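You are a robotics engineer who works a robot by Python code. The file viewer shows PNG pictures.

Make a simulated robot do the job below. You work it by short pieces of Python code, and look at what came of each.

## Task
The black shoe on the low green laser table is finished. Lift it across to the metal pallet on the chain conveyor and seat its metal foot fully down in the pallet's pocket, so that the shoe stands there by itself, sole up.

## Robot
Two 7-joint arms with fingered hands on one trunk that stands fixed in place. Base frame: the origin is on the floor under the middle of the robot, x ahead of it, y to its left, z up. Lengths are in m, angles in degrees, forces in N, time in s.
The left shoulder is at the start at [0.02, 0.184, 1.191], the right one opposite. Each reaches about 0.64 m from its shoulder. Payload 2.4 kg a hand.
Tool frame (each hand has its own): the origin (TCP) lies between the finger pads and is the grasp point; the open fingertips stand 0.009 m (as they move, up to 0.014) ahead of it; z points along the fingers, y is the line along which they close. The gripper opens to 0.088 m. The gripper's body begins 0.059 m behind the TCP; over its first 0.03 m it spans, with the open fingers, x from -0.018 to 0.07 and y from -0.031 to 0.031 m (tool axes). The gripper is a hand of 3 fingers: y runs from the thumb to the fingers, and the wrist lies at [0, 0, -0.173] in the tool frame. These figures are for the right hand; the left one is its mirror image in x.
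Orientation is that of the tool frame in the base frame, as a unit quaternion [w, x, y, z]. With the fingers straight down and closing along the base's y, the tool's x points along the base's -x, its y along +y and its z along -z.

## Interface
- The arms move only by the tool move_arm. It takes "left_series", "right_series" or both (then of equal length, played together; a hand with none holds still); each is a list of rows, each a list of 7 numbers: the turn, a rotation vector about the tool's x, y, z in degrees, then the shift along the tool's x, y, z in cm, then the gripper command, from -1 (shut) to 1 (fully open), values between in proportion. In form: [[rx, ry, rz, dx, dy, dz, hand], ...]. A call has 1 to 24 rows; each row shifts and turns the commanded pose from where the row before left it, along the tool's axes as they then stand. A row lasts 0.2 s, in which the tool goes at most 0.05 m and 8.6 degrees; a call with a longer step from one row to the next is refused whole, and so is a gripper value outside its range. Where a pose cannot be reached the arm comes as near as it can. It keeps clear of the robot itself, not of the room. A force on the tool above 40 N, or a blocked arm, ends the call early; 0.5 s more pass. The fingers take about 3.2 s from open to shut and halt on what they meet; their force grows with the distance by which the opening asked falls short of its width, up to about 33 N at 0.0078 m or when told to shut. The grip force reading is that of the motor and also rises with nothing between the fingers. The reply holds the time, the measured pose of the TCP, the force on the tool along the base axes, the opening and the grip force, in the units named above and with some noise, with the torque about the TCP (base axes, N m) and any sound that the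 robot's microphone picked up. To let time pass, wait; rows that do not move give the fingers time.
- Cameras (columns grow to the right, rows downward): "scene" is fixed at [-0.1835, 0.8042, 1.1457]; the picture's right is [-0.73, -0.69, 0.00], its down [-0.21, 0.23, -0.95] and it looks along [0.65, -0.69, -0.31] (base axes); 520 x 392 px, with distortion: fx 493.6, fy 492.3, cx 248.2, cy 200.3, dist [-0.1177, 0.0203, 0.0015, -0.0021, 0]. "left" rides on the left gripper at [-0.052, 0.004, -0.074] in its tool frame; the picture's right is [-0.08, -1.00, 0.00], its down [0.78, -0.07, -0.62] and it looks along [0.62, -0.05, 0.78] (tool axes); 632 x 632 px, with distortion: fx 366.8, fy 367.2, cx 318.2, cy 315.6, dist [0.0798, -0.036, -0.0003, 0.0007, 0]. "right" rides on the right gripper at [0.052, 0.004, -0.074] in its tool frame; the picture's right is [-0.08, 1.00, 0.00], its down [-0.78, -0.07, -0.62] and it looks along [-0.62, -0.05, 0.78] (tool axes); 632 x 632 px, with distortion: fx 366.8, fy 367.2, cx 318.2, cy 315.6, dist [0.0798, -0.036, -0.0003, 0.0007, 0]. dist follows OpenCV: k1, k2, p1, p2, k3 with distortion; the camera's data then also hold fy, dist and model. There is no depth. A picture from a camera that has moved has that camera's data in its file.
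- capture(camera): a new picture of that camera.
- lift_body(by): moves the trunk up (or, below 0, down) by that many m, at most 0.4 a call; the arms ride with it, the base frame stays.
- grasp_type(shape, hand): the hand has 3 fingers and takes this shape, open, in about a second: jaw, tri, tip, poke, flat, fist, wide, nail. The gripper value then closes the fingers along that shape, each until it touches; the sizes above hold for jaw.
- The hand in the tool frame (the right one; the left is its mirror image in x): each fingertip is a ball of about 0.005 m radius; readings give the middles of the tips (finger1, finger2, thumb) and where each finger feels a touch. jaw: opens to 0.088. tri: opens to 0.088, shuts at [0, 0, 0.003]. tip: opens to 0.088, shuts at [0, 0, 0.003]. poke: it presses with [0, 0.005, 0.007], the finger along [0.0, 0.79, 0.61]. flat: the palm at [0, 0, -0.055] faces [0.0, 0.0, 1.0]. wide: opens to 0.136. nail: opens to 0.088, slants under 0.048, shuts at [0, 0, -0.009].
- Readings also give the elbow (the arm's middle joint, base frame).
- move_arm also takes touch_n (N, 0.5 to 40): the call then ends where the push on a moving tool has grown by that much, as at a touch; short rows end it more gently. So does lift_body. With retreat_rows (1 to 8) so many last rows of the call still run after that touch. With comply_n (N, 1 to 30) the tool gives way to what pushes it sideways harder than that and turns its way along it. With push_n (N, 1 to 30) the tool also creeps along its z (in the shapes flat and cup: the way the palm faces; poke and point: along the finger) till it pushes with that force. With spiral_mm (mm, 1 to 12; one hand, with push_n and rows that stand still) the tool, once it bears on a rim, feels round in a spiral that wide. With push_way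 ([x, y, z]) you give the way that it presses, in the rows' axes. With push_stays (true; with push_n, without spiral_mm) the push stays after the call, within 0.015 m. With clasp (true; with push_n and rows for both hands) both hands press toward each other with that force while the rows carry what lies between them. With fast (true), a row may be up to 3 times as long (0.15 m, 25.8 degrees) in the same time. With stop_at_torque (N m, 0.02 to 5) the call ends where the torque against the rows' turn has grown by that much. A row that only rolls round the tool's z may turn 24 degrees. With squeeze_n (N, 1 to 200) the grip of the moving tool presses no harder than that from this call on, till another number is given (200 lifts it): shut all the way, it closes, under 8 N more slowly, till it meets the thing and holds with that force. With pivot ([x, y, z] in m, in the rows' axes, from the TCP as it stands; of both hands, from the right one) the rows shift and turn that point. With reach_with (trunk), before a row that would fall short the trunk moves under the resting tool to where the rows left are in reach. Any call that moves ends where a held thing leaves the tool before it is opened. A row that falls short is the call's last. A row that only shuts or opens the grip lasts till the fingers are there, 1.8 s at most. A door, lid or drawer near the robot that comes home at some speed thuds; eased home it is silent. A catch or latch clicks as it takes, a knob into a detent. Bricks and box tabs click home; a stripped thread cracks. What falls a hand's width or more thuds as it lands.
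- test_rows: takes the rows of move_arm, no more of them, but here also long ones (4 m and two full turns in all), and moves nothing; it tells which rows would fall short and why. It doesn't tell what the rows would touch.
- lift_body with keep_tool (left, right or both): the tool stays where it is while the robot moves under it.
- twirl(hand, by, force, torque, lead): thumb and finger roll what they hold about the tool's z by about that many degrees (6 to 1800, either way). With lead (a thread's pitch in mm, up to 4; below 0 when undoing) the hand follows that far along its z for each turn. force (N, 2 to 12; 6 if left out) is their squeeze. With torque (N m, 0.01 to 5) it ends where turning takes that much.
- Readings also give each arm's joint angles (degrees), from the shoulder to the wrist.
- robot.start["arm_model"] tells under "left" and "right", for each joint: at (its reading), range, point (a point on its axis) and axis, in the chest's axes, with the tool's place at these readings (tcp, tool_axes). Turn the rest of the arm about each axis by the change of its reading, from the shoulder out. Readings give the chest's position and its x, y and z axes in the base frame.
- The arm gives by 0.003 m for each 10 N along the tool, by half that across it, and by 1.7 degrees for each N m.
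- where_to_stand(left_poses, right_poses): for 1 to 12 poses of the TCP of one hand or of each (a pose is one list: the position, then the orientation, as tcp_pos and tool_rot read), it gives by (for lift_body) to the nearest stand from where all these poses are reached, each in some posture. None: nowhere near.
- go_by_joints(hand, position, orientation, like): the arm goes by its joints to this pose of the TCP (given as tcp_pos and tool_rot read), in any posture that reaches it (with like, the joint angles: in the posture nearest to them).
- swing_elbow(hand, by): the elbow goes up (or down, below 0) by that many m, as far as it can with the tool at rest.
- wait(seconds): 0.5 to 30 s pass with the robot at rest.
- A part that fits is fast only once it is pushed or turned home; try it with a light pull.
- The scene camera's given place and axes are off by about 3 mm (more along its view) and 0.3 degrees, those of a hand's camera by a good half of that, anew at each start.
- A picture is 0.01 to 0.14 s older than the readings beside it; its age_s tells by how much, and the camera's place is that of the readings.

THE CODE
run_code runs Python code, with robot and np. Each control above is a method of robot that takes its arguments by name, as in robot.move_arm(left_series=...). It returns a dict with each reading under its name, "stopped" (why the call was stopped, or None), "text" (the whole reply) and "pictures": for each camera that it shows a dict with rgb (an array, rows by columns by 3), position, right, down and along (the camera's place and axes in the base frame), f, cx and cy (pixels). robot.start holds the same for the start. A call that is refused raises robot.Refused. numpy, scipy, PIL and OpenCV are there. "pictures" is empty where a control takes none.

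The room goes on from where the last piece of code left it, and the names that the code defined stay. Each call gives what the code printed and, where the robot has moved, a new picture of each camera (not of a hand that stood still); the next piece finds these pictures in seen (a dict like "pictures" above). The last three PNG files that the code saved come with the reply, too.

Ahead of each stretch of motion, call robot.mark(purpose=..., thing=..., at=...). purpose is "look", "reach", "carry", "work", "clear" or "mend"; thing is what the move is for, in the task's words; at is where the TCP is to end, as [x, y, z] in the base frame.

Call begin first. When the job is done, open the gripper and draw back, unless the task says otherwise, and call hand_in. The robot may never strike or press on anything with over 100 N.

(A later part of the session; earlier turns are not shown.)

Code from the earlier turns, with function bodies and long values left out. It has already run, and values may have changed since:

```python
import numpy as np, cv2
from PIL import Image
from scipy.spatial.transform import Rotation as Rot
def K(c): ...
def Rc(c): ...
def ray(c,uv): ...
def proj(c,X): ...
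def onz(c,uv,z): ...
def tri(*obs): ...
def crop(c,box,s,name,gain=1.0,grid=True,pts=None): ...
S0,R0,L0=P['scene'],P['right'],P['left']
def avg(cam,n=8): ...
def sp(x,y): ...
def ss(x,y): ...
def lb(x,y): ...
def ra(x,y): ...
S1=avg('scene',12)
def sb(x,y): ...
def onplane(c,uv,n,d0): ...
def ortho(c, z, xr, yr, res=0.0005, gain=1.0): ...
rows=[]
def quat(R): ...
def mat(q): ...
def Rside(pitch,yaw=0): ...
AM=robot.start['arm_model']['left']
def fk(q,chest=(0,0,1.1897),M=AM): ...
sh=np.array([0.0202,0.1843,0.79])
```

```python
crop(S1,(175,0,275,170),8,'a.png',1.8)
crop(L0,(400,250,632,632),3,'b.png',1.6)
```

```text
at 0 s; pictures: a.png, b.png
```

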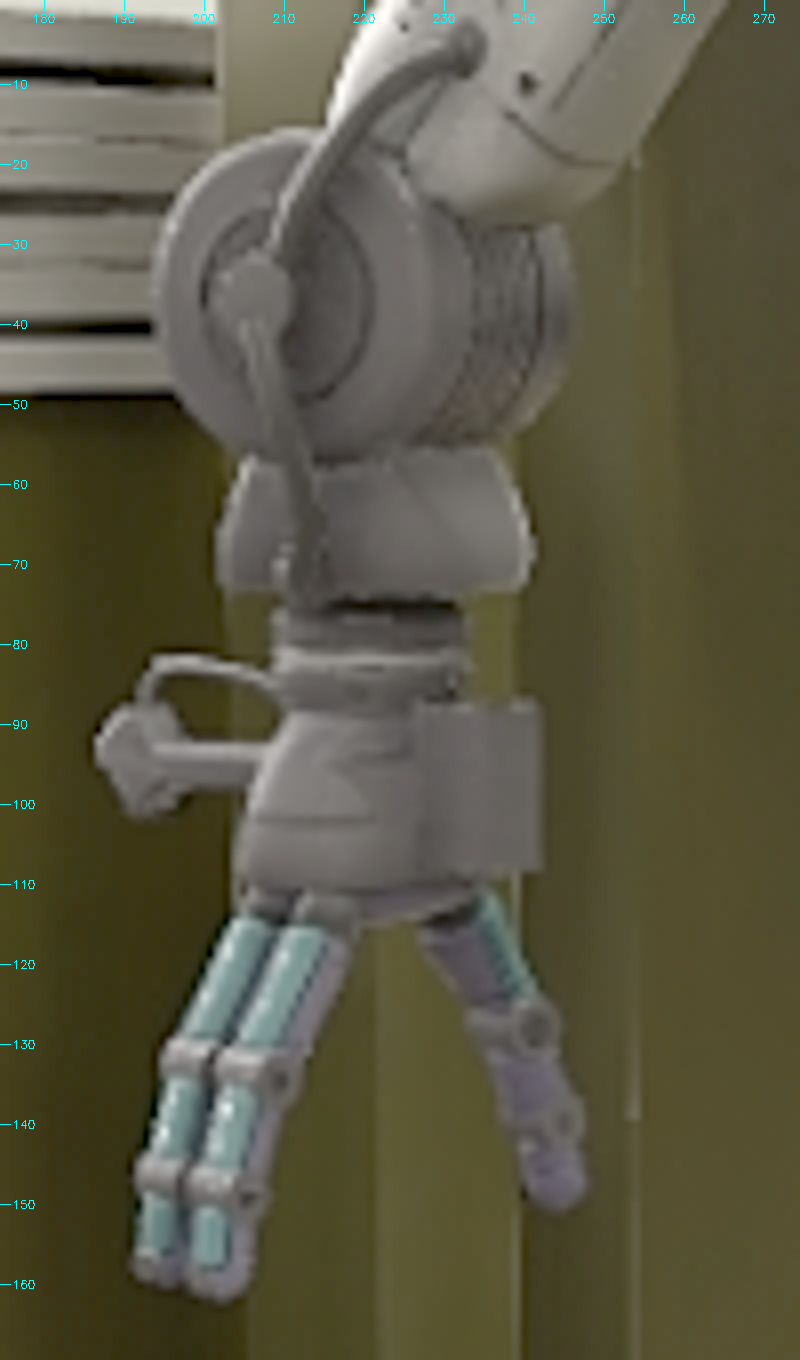

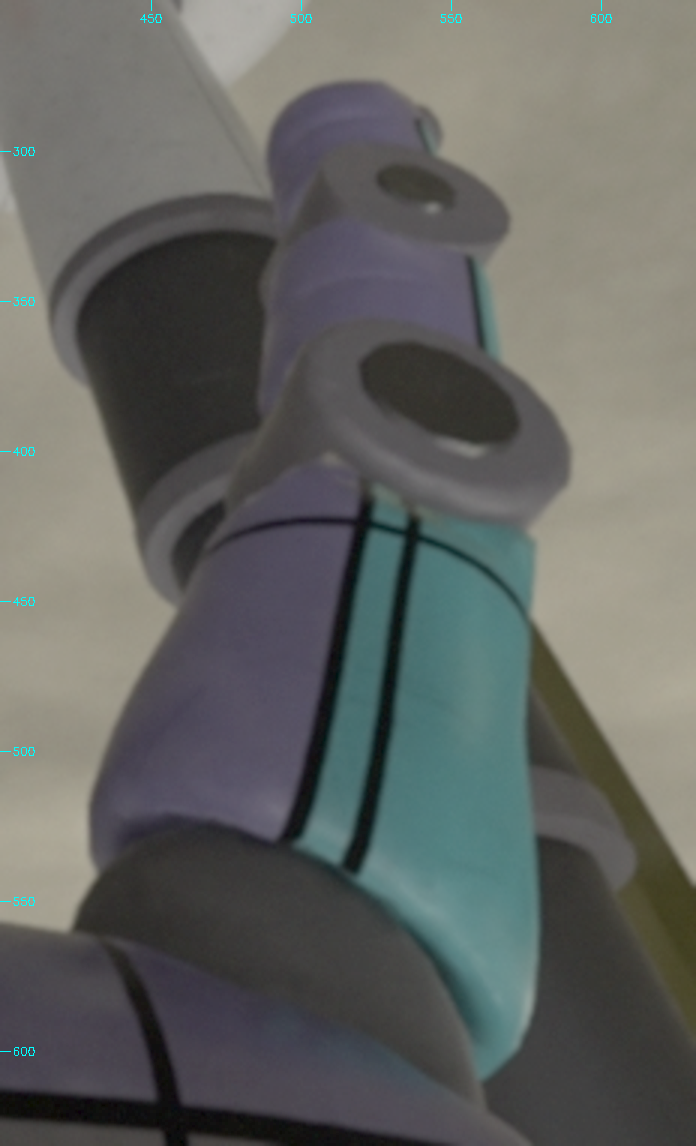

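```python
T0=np.array(robot.start['left_tcp_pos']);Rt0=mat(robot.start['left_tool_rot'])
def sa(x,y): return (175+x/8-.5,y/8-.5)
for n,p,dx in [('fpip',(283,1080),-0.015),('fdip',(252,1195),-0.0145),('ftip',(225,1272),-0.008),('fbase',(335,905),-0.01),('tpip',(537,1025),-0.007),('tdip',(565,1122),-0.0065),('ttip',(556,1182),0)]:
    X=onplane(S0,sa(*p),[1,0,0],T0[0]+dx); print(n,Rt0.T@(X-T0))
for n,p,dx in [('tpip',(546,380),0.007),('tdip',(538,312),0.0065),('ttip',(515,298),0),('fpip',(51,324),0.015),('fdip',(70,250),0.0145),('ftip',(97,243),0.008)]:
    X=onplane(L0,p,[1,0,0],T0[0]+dx); print(n,Rt0.T@(X-T0))
print(proj(S0,[T0+Rt0@np.array(f) for f in robot.start['left_fingertips']]), sa(160,1258),sa(225,1272),sa(556,1182))
print(proj(L0,[T0+Rt0@np.array(f) for f in robot.start['left_fingertips']]))
```

```text
fpip [ 0.015   0.0418 -0.0349]
fdip [ 0.0145  0.0498 -0.0143]
ftip [0.008  0.0512 0.0011]
fbase [ 0.01    0.0232 -0.0649]
tpip [ 0.007  -0.0339 -0.0346]
tdip [ 0.0065 -0.0424 -0.0137]
ttip [ 0.     -0.0465  0.0003]
tpip [-0.007  -0.0382 -0.0321]
tdip [-0.0065 -0.0466 -0.0121]
ttip [ 0.     -0.0507  0.0025]
fpip [-0.015   0.0373 -0.0351]
fdip [-0.0145  0.0453 -0.0145]
ftip [-0.008   0.0491  0.0001]
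[[196.7383 157.6882]
 [203.2782 159.7687]
 [245.6085 148.7846]] (194.5, 156.75) (202.625, 158.5) (244.0, 147.25)
[[103.5191 237.1359]
 [118.1804 293.4808]
 [508.7343 297.8491]]
at 0 s; pictures: none, as the robot has not moved
```

```python
from scipy.spatial.transform import Slerp
from scipy.interpolate import CubicSpline
last=robot.start
def pose(r=None):
    r=r or last
    return np.array(r['left_tcp_pos']),mat(r['left_tool_rot'])
def to_rows(p0,Ra,poses,g):
    rows=[];p,R=p0,Ra
    for i,(p1,R1) in enumerate(poses):
        gi=g[i] if hasattr(g,'__len__') else g
        rows.append([*np.degrees(Rot.from_matrix(R.T@R1).as_rotvec()),*(100*R.T@(p1-p)),gi]);p,R=p1,R1
    return [[float(x) for x in r] for r in rows]
def ease(n,a=0.3):
    t=(np.arange(n)+.5)/n; v=np.minimum(1,np.minimum(t,1-t)/a); return np.cumsum(v)/v.sum()
def line(p0,Ra,p1,Rb,n):
    sl=Slerp([0,1+1e-9],Rot.from_matrix([Ra,Rb]))
    return [(p0+(np.array(p1)-p0)*s,sl(s).as_matrix()) for s in ease(n)]
def show(r):
    global last; last=r
    print('stopped:',r['stopped'])
    print('\n'.join(l for l in r['text'].split('\n') if not l.startswith('right_')))
p0,Ra=pose()
pre=np.array([0.41,-0.048,0.59+0.40])
rows=to_rows(p0,Ra,line(p0,Ra,pre,Rside(8),15),1.0)
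print(np.array(rows).round(2))
print(robot.test_rows(left_series=rows)['text'])
```

```text
[[-0.   -0.86  0.   -0.04 -0.34 -0.01  1.  ]
 [-0.   -2.59  0.   -0.14 -1.02 -0.03  1.  ]
 [-0.   -4.32  0.   -0.23 -1.71 -0.04  1.  ]
 [-0.01 -6.04  0.01 -0.32 -2.39 -0.04  1.  ]
 [-0.01 -7.77  0.01 -0.42 -3.07 -0.01  1.  ]
 [-0.01 -7.77  0.01 -0.41 -3.07  0.05  1.  ]
 [-0.01 -7.77  0.01 -0.4  -3.07  0.11  1.  ]
 [-0.01 -7.77  0.01 -0.39 -3.07  0.16  1.  ]
 [-0.01 -7.77  0.01 -0.36 -3.07  0.21  1.  ]
 [-0.01 -7.77  0.01 -0.33 -3.07  0.26  1.  ]
 [-0.01 -7.77  0.01 -0.29 -3.07  0.3   1.  ]
 [-0.01 -6.04  0.01 -0.2  -2.39  0.26  1.  ]
 [-0.   -4.32  0.   -0.12 -1.71  0.2   1.  ]
 [-0.   -2.59  0.   -0.06 -1.02  0.12  1.  ]
 [-0.   -0.86  0.   -0.02 -0.34  0.04  1.  ]]
every row is in reach
left fingertips at the last pose, as now bent (base frame): [[0.414, 0.002, 0.998], [0.411, 0.002, 0.982], [0.413, -0.097, 0.99]]
at 0 s; pictures: scene
```

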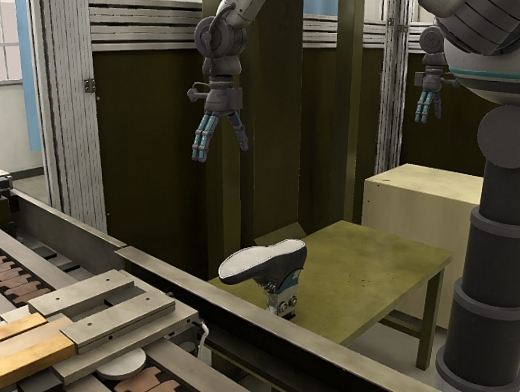

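```python
robot.mark(purpose='reach',thing='black shoe',at=[0.41,-0.048,0.99])
r=robot.grasp_type(shape='wide',hand='left'); show(r)
r=robot.move_arm(left_series=rows); show(r)
```

```text
stopped: None
time_s: 0.9
left_tcp_pos: [0.3674, 0.2762, 0.9784]
left_tool_rot: [0.0, 0.0, 1.0, -0.001]
left_contact_force: [0.1, -0.2, 0.5]
left_torque: [0.01, -0.01, 0.03]
left_gripper_width: 0.1323
left_grip_force: 0.0
left_shape: wide
left_fingertips: [[-0.0084, 0.0698, -0.0108], [0.0076, 0.0699, -0.0097], [-0.0008, -0.0729, -0.0137]]
left_joint angles: [127.9, 10.7, -10.3, 90.5, 2.7, -36.6, 73.1]
left_elbow: [0.2204, 0.232, 1.3131]
trunk travel left (down, up): [-0.404, 0.426]
chest position: [0.0005, -0.0001, 1.1897]
chest axes: [[1.0, 0.0, -0.0003], [0.0, 1.0, 0.0], [0.0003, 0.0, 1.0]]
stopped: None
time_s: 4.4
left_tcp_pos: [0.4091, -0.0465, 0.9893]
left_tool_rot: [0.657, 0.002, 0.754, 0.0]
left_contact_force: [-0.2, 0.0, 0.6]
left_torque: [-0.03, 0.01, 0.03]
left_gripper_width: 0.136
left_grip_force: 0.0
left_shape: wide
left_fingertips: [[-0.0074, 0.0726, -0.0144], [0.0086, 0.0727, -0.0141], [-0.0003, -0.0735, -0.0149]]
left_joint angles: [97.6, -23.1, 33.7, 89.4, 27.4, 88.7, 58.8]
left_elbow: [0.2346, 0.079, 1.2006]
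left joints allow a turn about the tool's z of: [230.0, -200.0]
trunk travel left (down, up): [-0.404, 0.426]
chest position: [0.0008, -0.0008, 1.1922]
chest axes: [[1.0, 0.0, -0.0003], [0.0, 1.0, 0.0001], [0.0003, -0.0001, 1.0]]
at 4 s; pictures: scene, left
```

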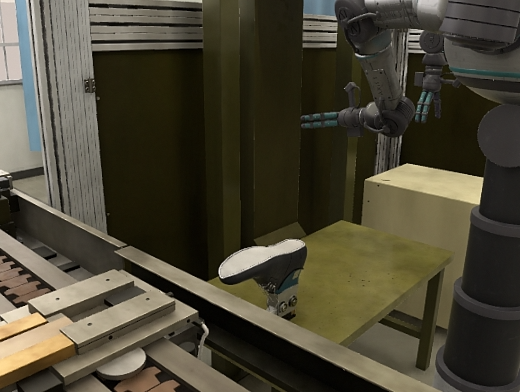

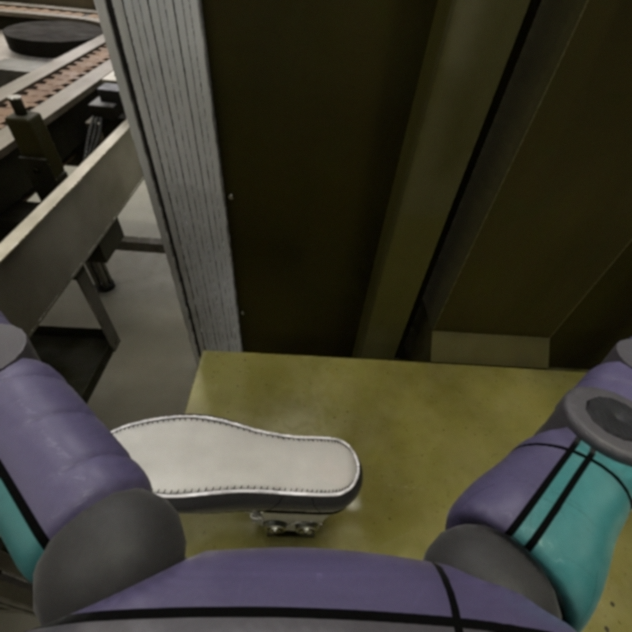

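```python
L1=avg('left',6)
crop(L1,(100,390,380,560),5,'a.png',1.5)
rows_=[]
for z in [0.665,0.675,0.685]:
    a=ortho(L1,z,(0.43,0.58),(-0.16,0.22));b=ortho(R0,z,(0.43,0.58),(-0.16,0.22))
    m=a.copy(); m[...,0]=b[...,0]; m[...,2]=ortho(S1,z,(0.43,0.58),(-0.16,0.22))[...,2]; rows_.append(m)
Image.fromarray(np.vstack(rows_)).save('b.png')
print(tri((L1,(305,529)),(R0,ra(297,272)),(S0,sb(1075,915))))
print(tri((L1,(275,528)),(R0,ra(468,260)),(S0,sb(950,990))))
```

```text
(array([ 0.4783, -0.071 ,  0.5211]), [0.002636428143332951, 0.004587937747147746, 0.00476273599477173])
(array([ 0.4789, -0.0311,  0.5208]), [0.0018399475276634387, 0.0032624859855912612, 0.0045663720045215385])
at 4 s; pictures: a.png, b.png
```

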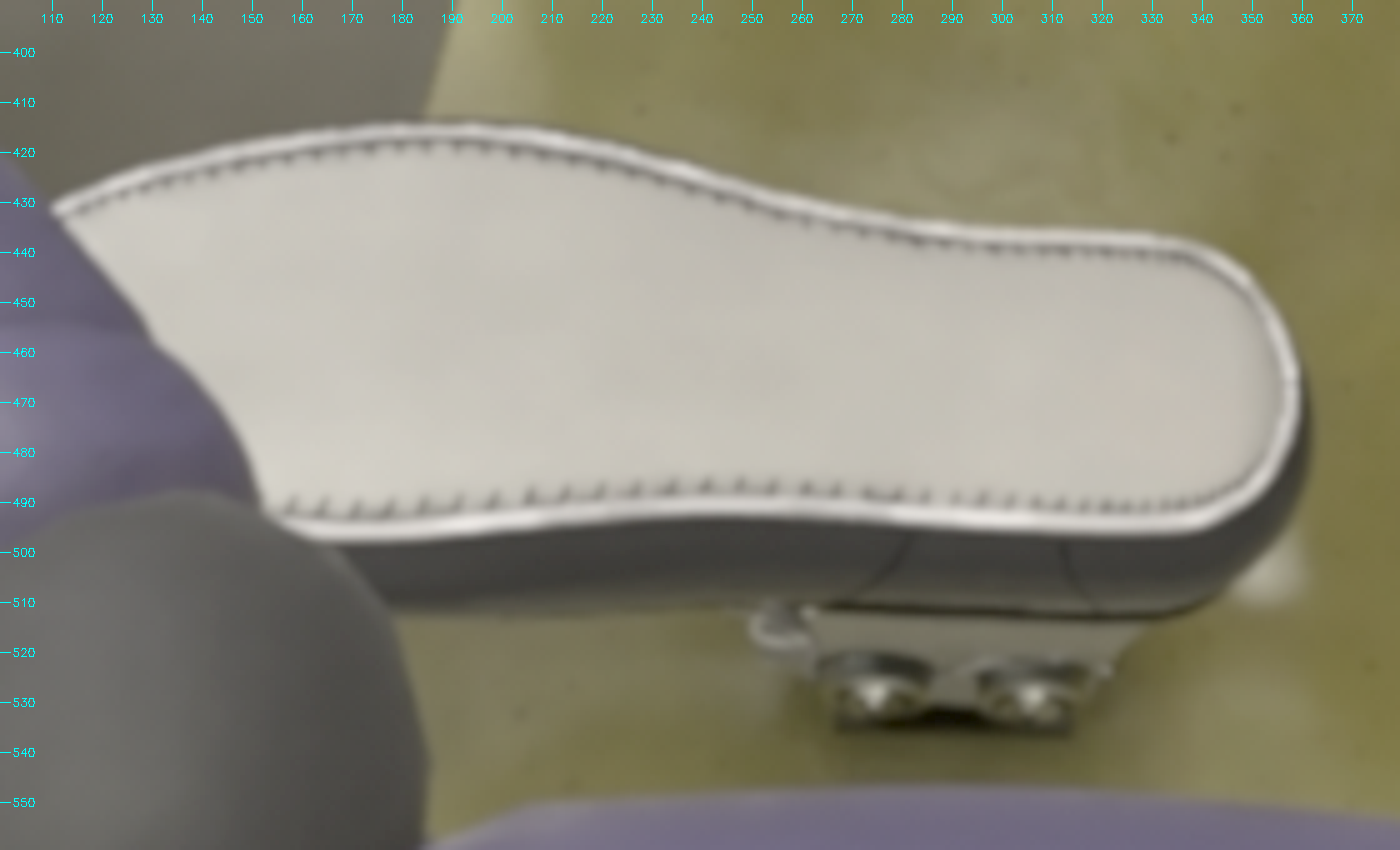

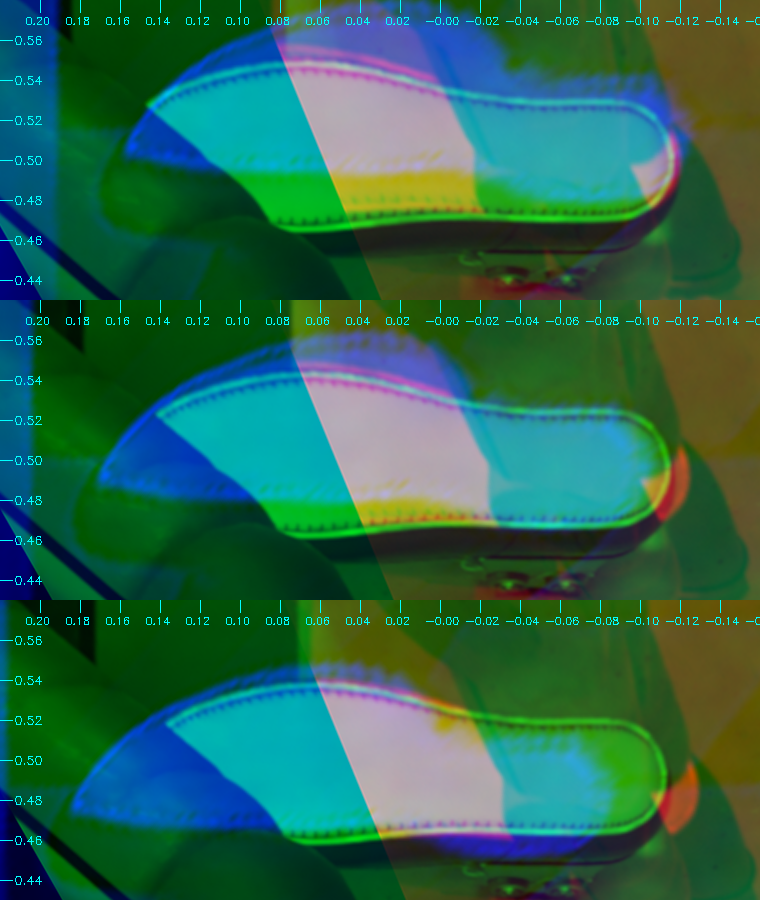

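```python
robot.mark(purpose='reach',thing='black shoe',at=[0.41,-0.047,0.59])
r=robot.lift_body(by=-0.4); show(r); print(r['right_tcp_pos'],r['right_contact_force'])
L2=avg('left',6)
crop(L2,(130,0,500,420),3,'a.png',1.5)
```

```text
stopped: None
time_s: 9.7
left_tcp_pos: [0.409, -0.0484, 0.5904]
left_tool_rot: [0.656, 0.001, 0.755, 0.001]
left_contact_force: [0.2, -0.4, 0.0]
left_torque: [0.01, -0.03, -0.02]
left_gripper_width: 0.136
left_grip_force: 0.0
left_shape: wide
left_fingertips: [[-0.0074, 0.0726, -0.0144], [0.0086, 0.0727, -0.0141], [-0.0003, -0.0735, -0.0149]]
left_joint angles: [98.1, -23.0, 34.1, 89.8, 27.9, 88.7, 58.7]
left_elbow: [0.2348, 0.0768, 0.7996]
trunk travel left (down, up): [-0.004, 0.826]
chest position: [-0.0008, 0.0003, 0.7902]
chest axes: [[1.0, 0.0, -0.0002], [0.0, 1.0, 0.0001], [0.0002, -0.0001, 1.0]]
[0.2758, -0.2999, 0.5838] [-0.7, -0.4, 0.1]
at 10 s; pictures: scene, right, left, a.png
```

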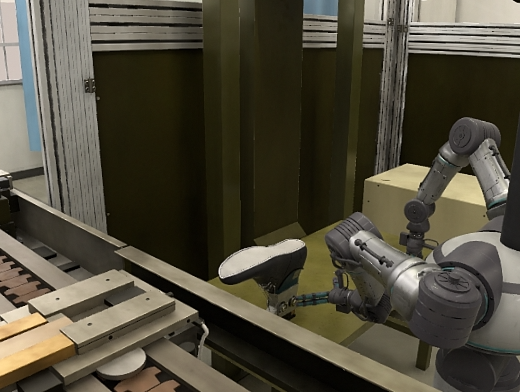

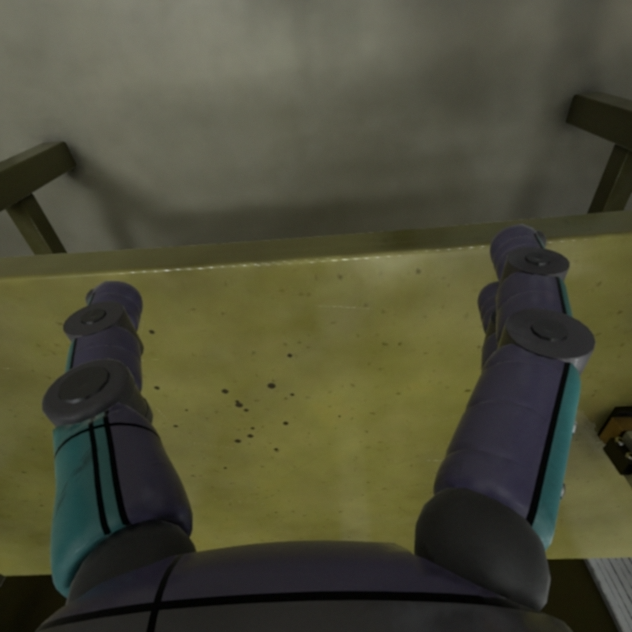

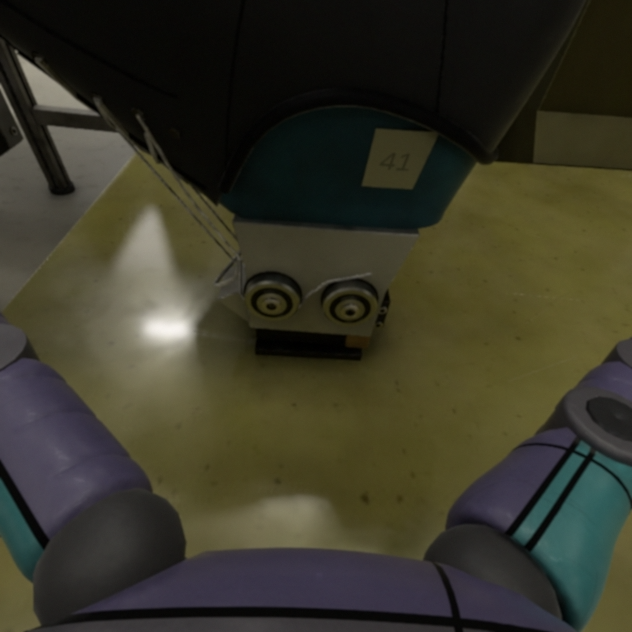

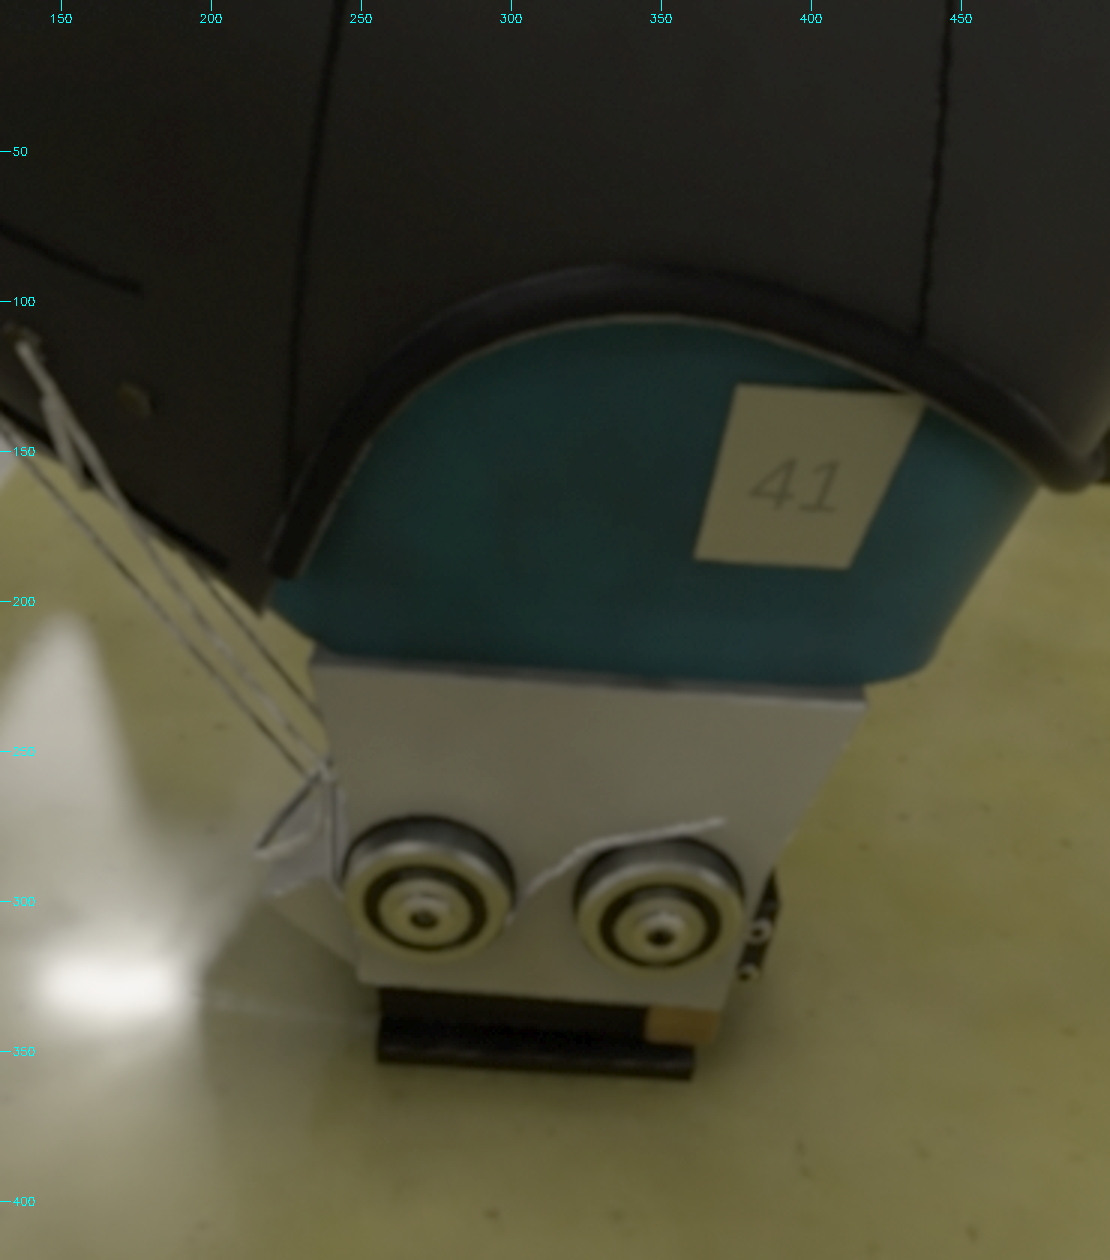

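```python
def l2(x,y): return (130+x/3-.5,y/3-.5)
def l1(x,y): return (100+x/5-.5,390+y/5-.5)
print('bolt toe',tri((L2,l2(424,918)),(L1,l1(873,712))))
print('bolt heel',tri((L2,l2(660,936)),(L1,l1(1033,715))))
print('foot toe',tri((L2,l2(378,1062)),(L1,l1(835,733)),(R0,ra(432,203))))
print('foot heel',tri((L2,l2(692,1080)),(L1,l1(1070,738)),(R0,ra(184,228))))
print('top heel',tri((L2,l2(866,703)),(S0,sb(1120,705))),tri((L2,l2(866,703)),(R0,ra(240,390))))
print('top toe',tri((L2,l2(310,665)),(S0,sb(880,832))))
def sideview(c,x,yr,zr,res=0.0002,gain=1.6):
    zs=np.arange(zr[1],zr[0],-res); ys=np.arange(yr[1],yr[0],-res)
    Z,Y=np.meshgrid(zs,ys,indexing='ij')
    uv=proj(c,np.c_[np.full(Z.size,x),Y.ravel(),Z.ravel()]).reshape(Z.shape+(2,)).astype(np.float32)
    a=cv2.remap(c['rgb'],uv[...,0],uv[...,1],cv2.INTER_CUBIC)
    a=np.clip(255*(a/255.)**(1/gain),0,255).astype(np.uint8); st=0.01
    for z in np.arange(np.ceil(zr[0]/st)*st,zr[1],st):
        i=int(round((zr[1]-z)/res)); cv2.line(a,(0,i),(12,i),(0,255,255),1); cv2.putText(a,'%.2f'%z,(14,i+4),0,0.4,(0,255,255),1)
        for y in np.arange(np.ceil(yr[0]/st)*st,yr[1],st):
            j=int(round((yr[1]-y)/res)); cv2.circle(a,(j,i),1,(0,255,255),-1); cv2.putText(a,'%.2f'%y,(j-15,24),0,0.35,(0,255,255),1)
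    return a
Image.fromarray(sideview(L2,0.502,(-0.14,0.08),(0.44,0.64))).save('a.png')
Image.fromarray(sideview(L2,0.485,(-0.14,0.08),(0.44,0.64))).save('b.png')
R2=avg('right',6); crop(R2,(572,390,632,490),8,'c.png',1.8)
```

```text
bolt toe (array([ 0.4728, -0.0299,  0.5209]), [5.350122833360316e-05, 5.350122833358871e-05])
bolt heel (array([ 0.4736, -0.0701,  0.5195]), [0.0002177634620519168, 0.00021776346205188037])
foot toe (array([ 0.4827, -0.0193,  0.4667]), [0.000878986481995945, 0.0019454756794501584, 0.0019078332880215667])
foot heel (array([ 0.4828, -0.0845,  0.4671]), [0.00036665577865131315, 0.001935873387186744, 0.0016171934592834893])
top heel (array([ 0.4935, -0.0987,  0.5567]), [0.0013622182684573394, 0.0013622182684572273]) (array([ 0.4874, -0.0973,  0.5582]), [0.0009982414126335183, 0.0009982414126335337])
top toe (array([ 0.4869, -0.0127,  0.5619]), [0.0028336342385193104, 0.002833634238519221])
at 10 s; pictures: a.png, b.png, c.png
```

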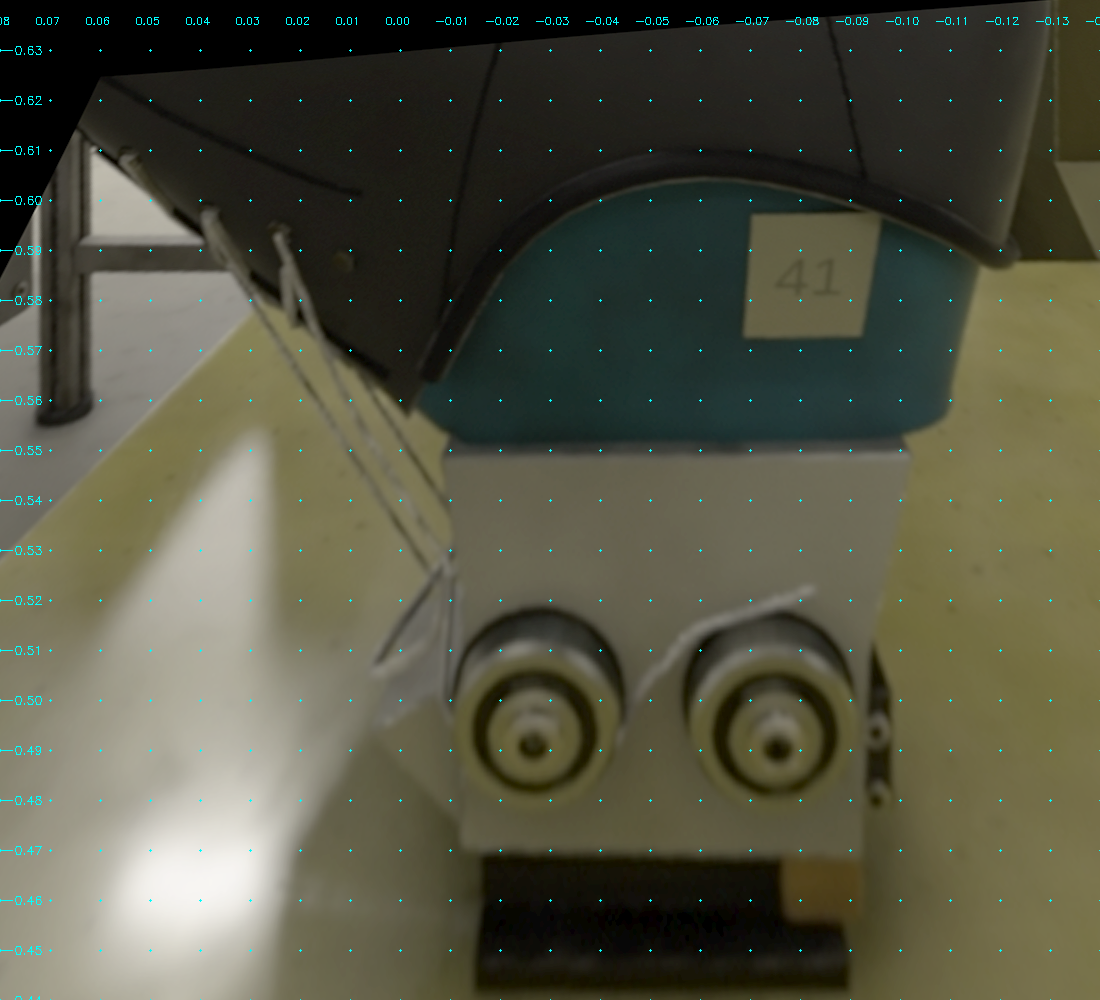

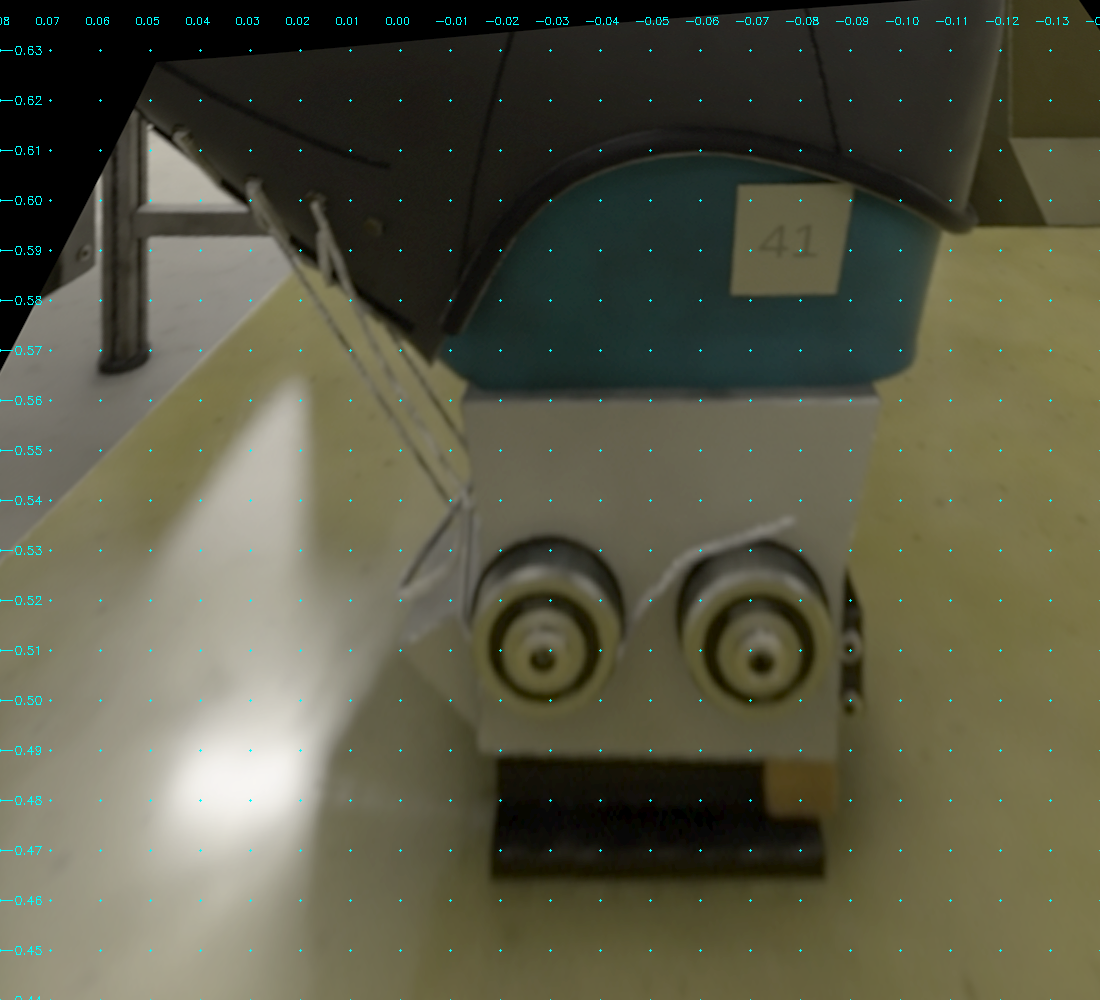

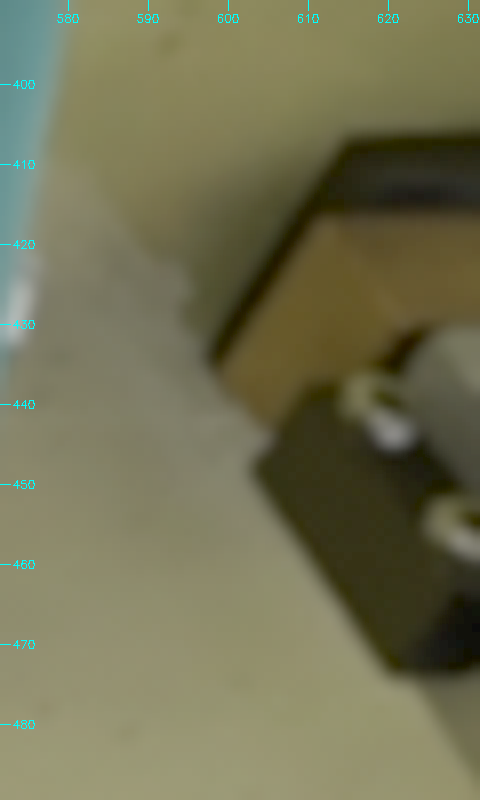

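```python
def bez(pts,Ra,Rb,n,a=0.3):
    pts=np.array(pts,float); from math import comb
    m=len(pts)-1; t=np.linspace(0,1,400)
    C=sum(comb(m,i)*((1-t)**(m-i)*t**i)[:,None]*pts[i] for i in range(m+1))
    s=np.r_[0,np.cumsum(np.linalg.norm(np.diff(C,axis=0),axis=1))]; s/=s[-1]
    sl=Slerp([0,1+1e-9],Rot.from_matrix([Ra,Rb]))
    return [(np.array([np.interp(e,s,C[:,k]) for k in range(3)]),sl(e).as_matrix()) for e in ease(n,a)]
p0,Ra=pose()
G=np.array([0.4976,-0.0535,0.5415]);RG=Rside(12,-11)
rows=to_rows(p0,Ra,bez([p0,G-0.05*RG[:,2],G],Ra,RG,9),np.linspace(1,0.85,9))
print(np.array(rows).round(2))
print(robot.test_rows(left_series=rows)['text'])
for z in [0.845,0.90]:
    print(robot.where_to_stand(left_poses=[[0.395,0.51,z]+quat(RG)])['text'])
print(robot.where_to_stand(left_poses=[[0.395,0.515,0.84]+quat(RG),[0.395,0.515,0.90]+quat(RG),[0.44,0.1,0.92]+quat(RG)])['text'])
for p in [(615,406.5),(597,435)]: print(onz(R2,p,0.468))
```

```text
[[ 0.32  0.12  0.05  0.17  0.02  0.25  1.  ]
 [ 0.95  0.35  0.15  0.5   0.06  0.75  0.98]
 [ 1.59  0.58  0.26  0.75  0.07  1.3   0.96]
 [ 1.71  0.62  0.28  0.69  0.06  1.47  0.94]
 [ 1.71  0.62  0.28  0.55  0.04  1.53  0.92]
 [ 1.71  0.62  0.28  0.38  0.02  1.58  0.91]
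 [ 1.59  0.58  0.26  0.2  -0.    1.49  0.89]
 [ 0.95  0.35  0.15  0.05 -0.    0.9   0.87]
 [ 0.32  0.12  0.05  0.   -0.    0.3   0.85]]
every row is in reach
left fingertips at the last pose, as now bent (base frame): [[0.5, 0.022, 0.552], [0.497, 0.022, 0.537], [0.47, -0.121, 0.545]]
by: 0.1
by: 0.1
by: 0.1
[ 0.4845 -0.0842  0.468 ]
[ 0.5227 -0.084   0.468 ]
at 10 s; pictures: scene
```

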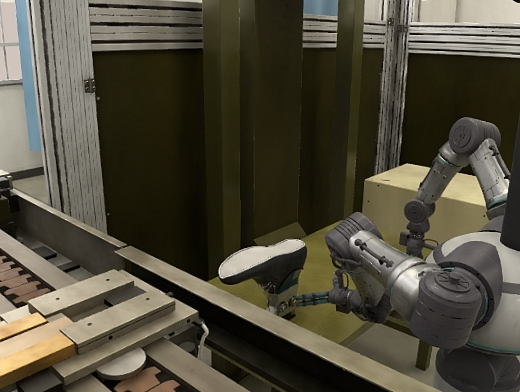

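```python
robot.mark(purpose='reach',thing='black shoe',at=[float(x) for x in G])
r=robot.move_arm(left_series=rows); show(r)
L3=avg('left',6)
crop(L3,(0,0,632,632),2,'a.png',1.6)
```

```text
stopped: None
time_s: 12.0
left_tcp_pos: [0.4979, -0.0539, 0.543]
left_tool_rot: [0.629, 0.072, 0.772, -0.059]
left_contact_force: [-1.3, 1.5, -0.6]
left_torque: [-0.1, -0.01, 0.12]
left_gripper_width: 0.1225
left_grip_force: 0.0
left_shape: wide
left_fingertips: [[-0.0082, 0.0686, -0.0101], [0.0083, 0.066, -0.0063], [0.0, -0.0658, -0.0087]]
left_touch: [[-0.0106, 0.0572, -0.0197], -, -]
left_joint angles: [80.2, -13.9, 36.5, 56.6, 4.6, 57.1, 49.2]
left_elbow: [0.2432, 0.1112, 0.7298]
left joints allow a turn about the tool's z of: [230.0, -190.0]
trunk travel left (down, up): [-0.004, 0.826]
chest position: [-0.0008, 0.0004, 0.7907]
chest axes: [[1.0, 0.0001, -0.0002], [-0.0001, 1.0, 0.0001], [0.0002, -0.0001, 1.0]]
at 12 s; pictures: scene, left, a.png
```

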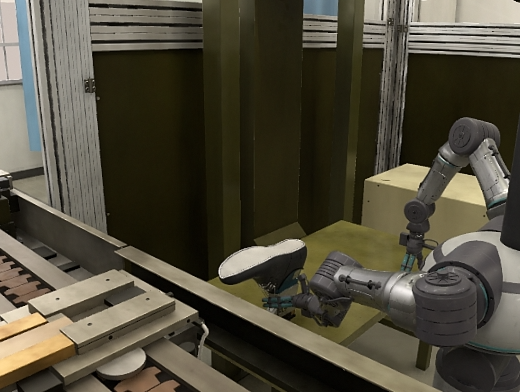

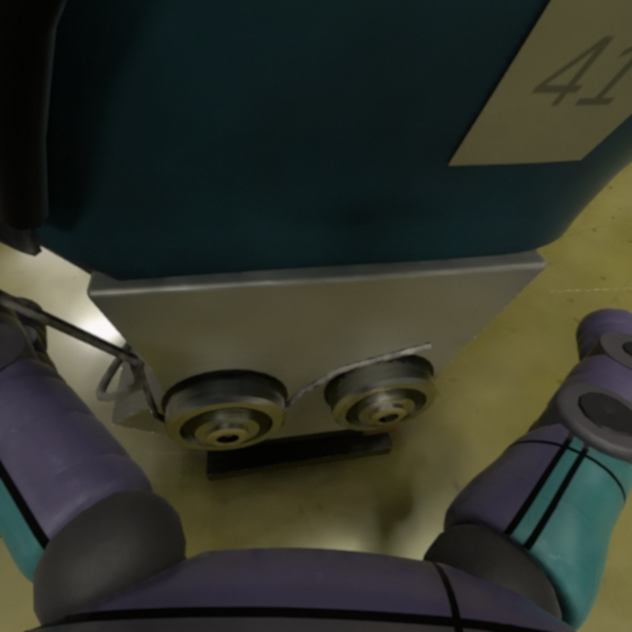

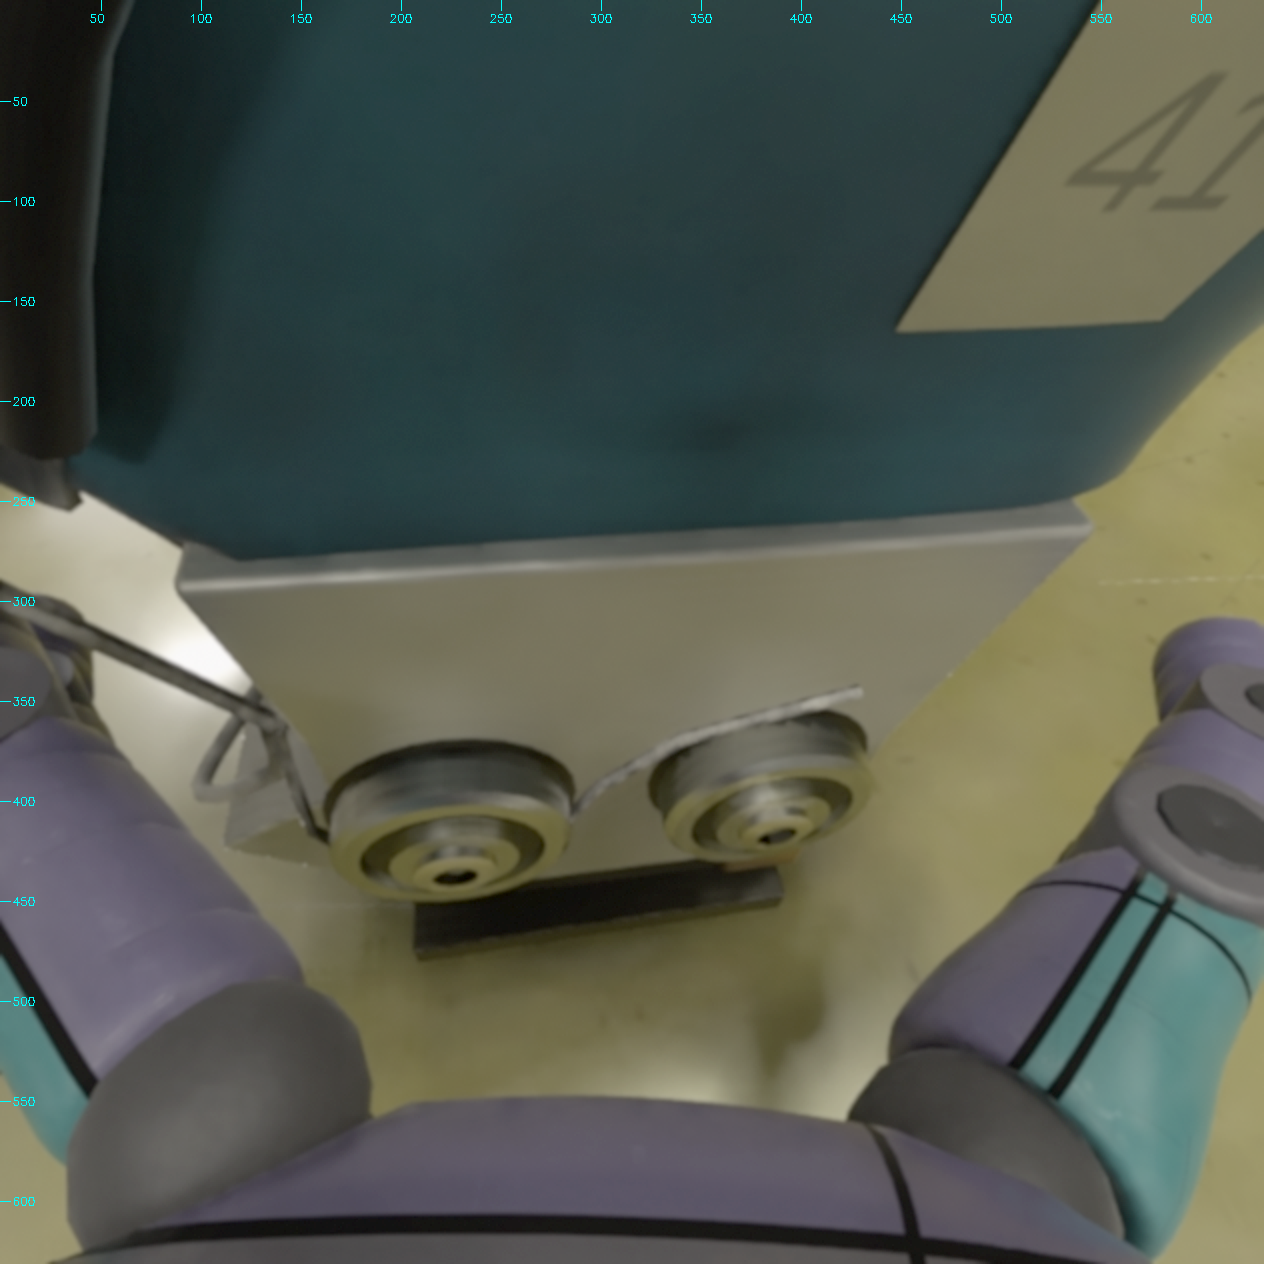

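```python
T,R=pose()
print('touch',T+R@np.array(r['left_touch'][0]), r['left_touch'])
print('tips',[T+R@np.array(f) for f in r['left_fingertips']])
def h(x,y): return (x/2-.5,y/2-.5)
for n,a,b in [('bolt toe',l2(424,918),h(455,877)),('bolt heel',l2(660,936),h(777,835)),('foot toe',l2(378,1062),h(417,960)),('foot heel',l2(692,1080),h(778,906)),('top heel',l2(866,703),h(1092,530)),('top toe',l2(310,665),h(177,587)),('label',l2(694,560),h(896,331)),('label2',l2(848,570),h(1163,320)),('tongue',l2(260,616),h(72,510)),('lace end',l2(722,821),h(860,692)),('cleat',l2(270,897),h(225,843))]:
    print(n,tri((L2,a),(L3,b)))
S3=avg('scene',8)
a=S3['rgb'].copy();a[...,0]=S1['rgb'][...,0]
crop(a,(205,225,345,335),9,'a.png',1.5)
crop(S3,(205,225,345,335),9,'b.png',1.7)
R3=avg('right',6);a=R3['rgb'].copy();a[...,0]=R2['rgb'][...,0]; crop(a,(572,390,632,490),8,'c.png',1.8)
```

```text
touch [0.4916 0.0055 0.5573] [[-0.0106, 0.0572, -0.0197], None, None]
tips [array([0.5025, 0.015 , 0.553 ]), array([0.5024, 0.0124, 0.5361]), array([ 0.4773, -0.117 ,  0.5448])]
bolt toe (array([ 0.4727, -0.0296,  0.521 ]), [0.0002686123722263083, 0.0002686123722263006])
bolt heel (array([ 0.4731, -0.0697,  0.5199]), [0.00010627173617320901, 0.00010627173617316832])
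foot toe (array([ 0.4794, -0.0188,  0.4721]), [0.0004943692266091568, 0.0004943692266091719])
foot heel (array([ 0.4795, -0.0833,  0.4719]), [0.00026508297005744044, 0.00026508297005751054])
top heel (array([ 0.4831, -0.0949,  0.5616]), [0.00016806819529413707, 0.00016806819529431076])
top toe (array([ 0.4819, -0.0129,  0.5621]), [0.00035664107323075023, 0.0003566410732307485])
label (array([ 0.482 , -0.0657,  0.5827]), [0.00031275636978208676, 0.000312756369782218])
label2 (array([ 0.4821, -0.0863,  0.5829]), [0.00034270973435429966, 0.00034270973435424534])
tongue (array([ 0.488 , -0.0053,  0.5653]), [7.529950980689355e-06, 7.529950980514676e-06])
lace end (array([ 0.4809, -0.0774,  0.5395]), [1.0140224462131993e-05, 1.0140224462079045e-05])
cleat (array([ 0.4852, -0.0004,  0.5115]), [0.000685270128737103, 0.0006852701287371217])
at 12 s; pictures: a.png, b.png, c.png
```

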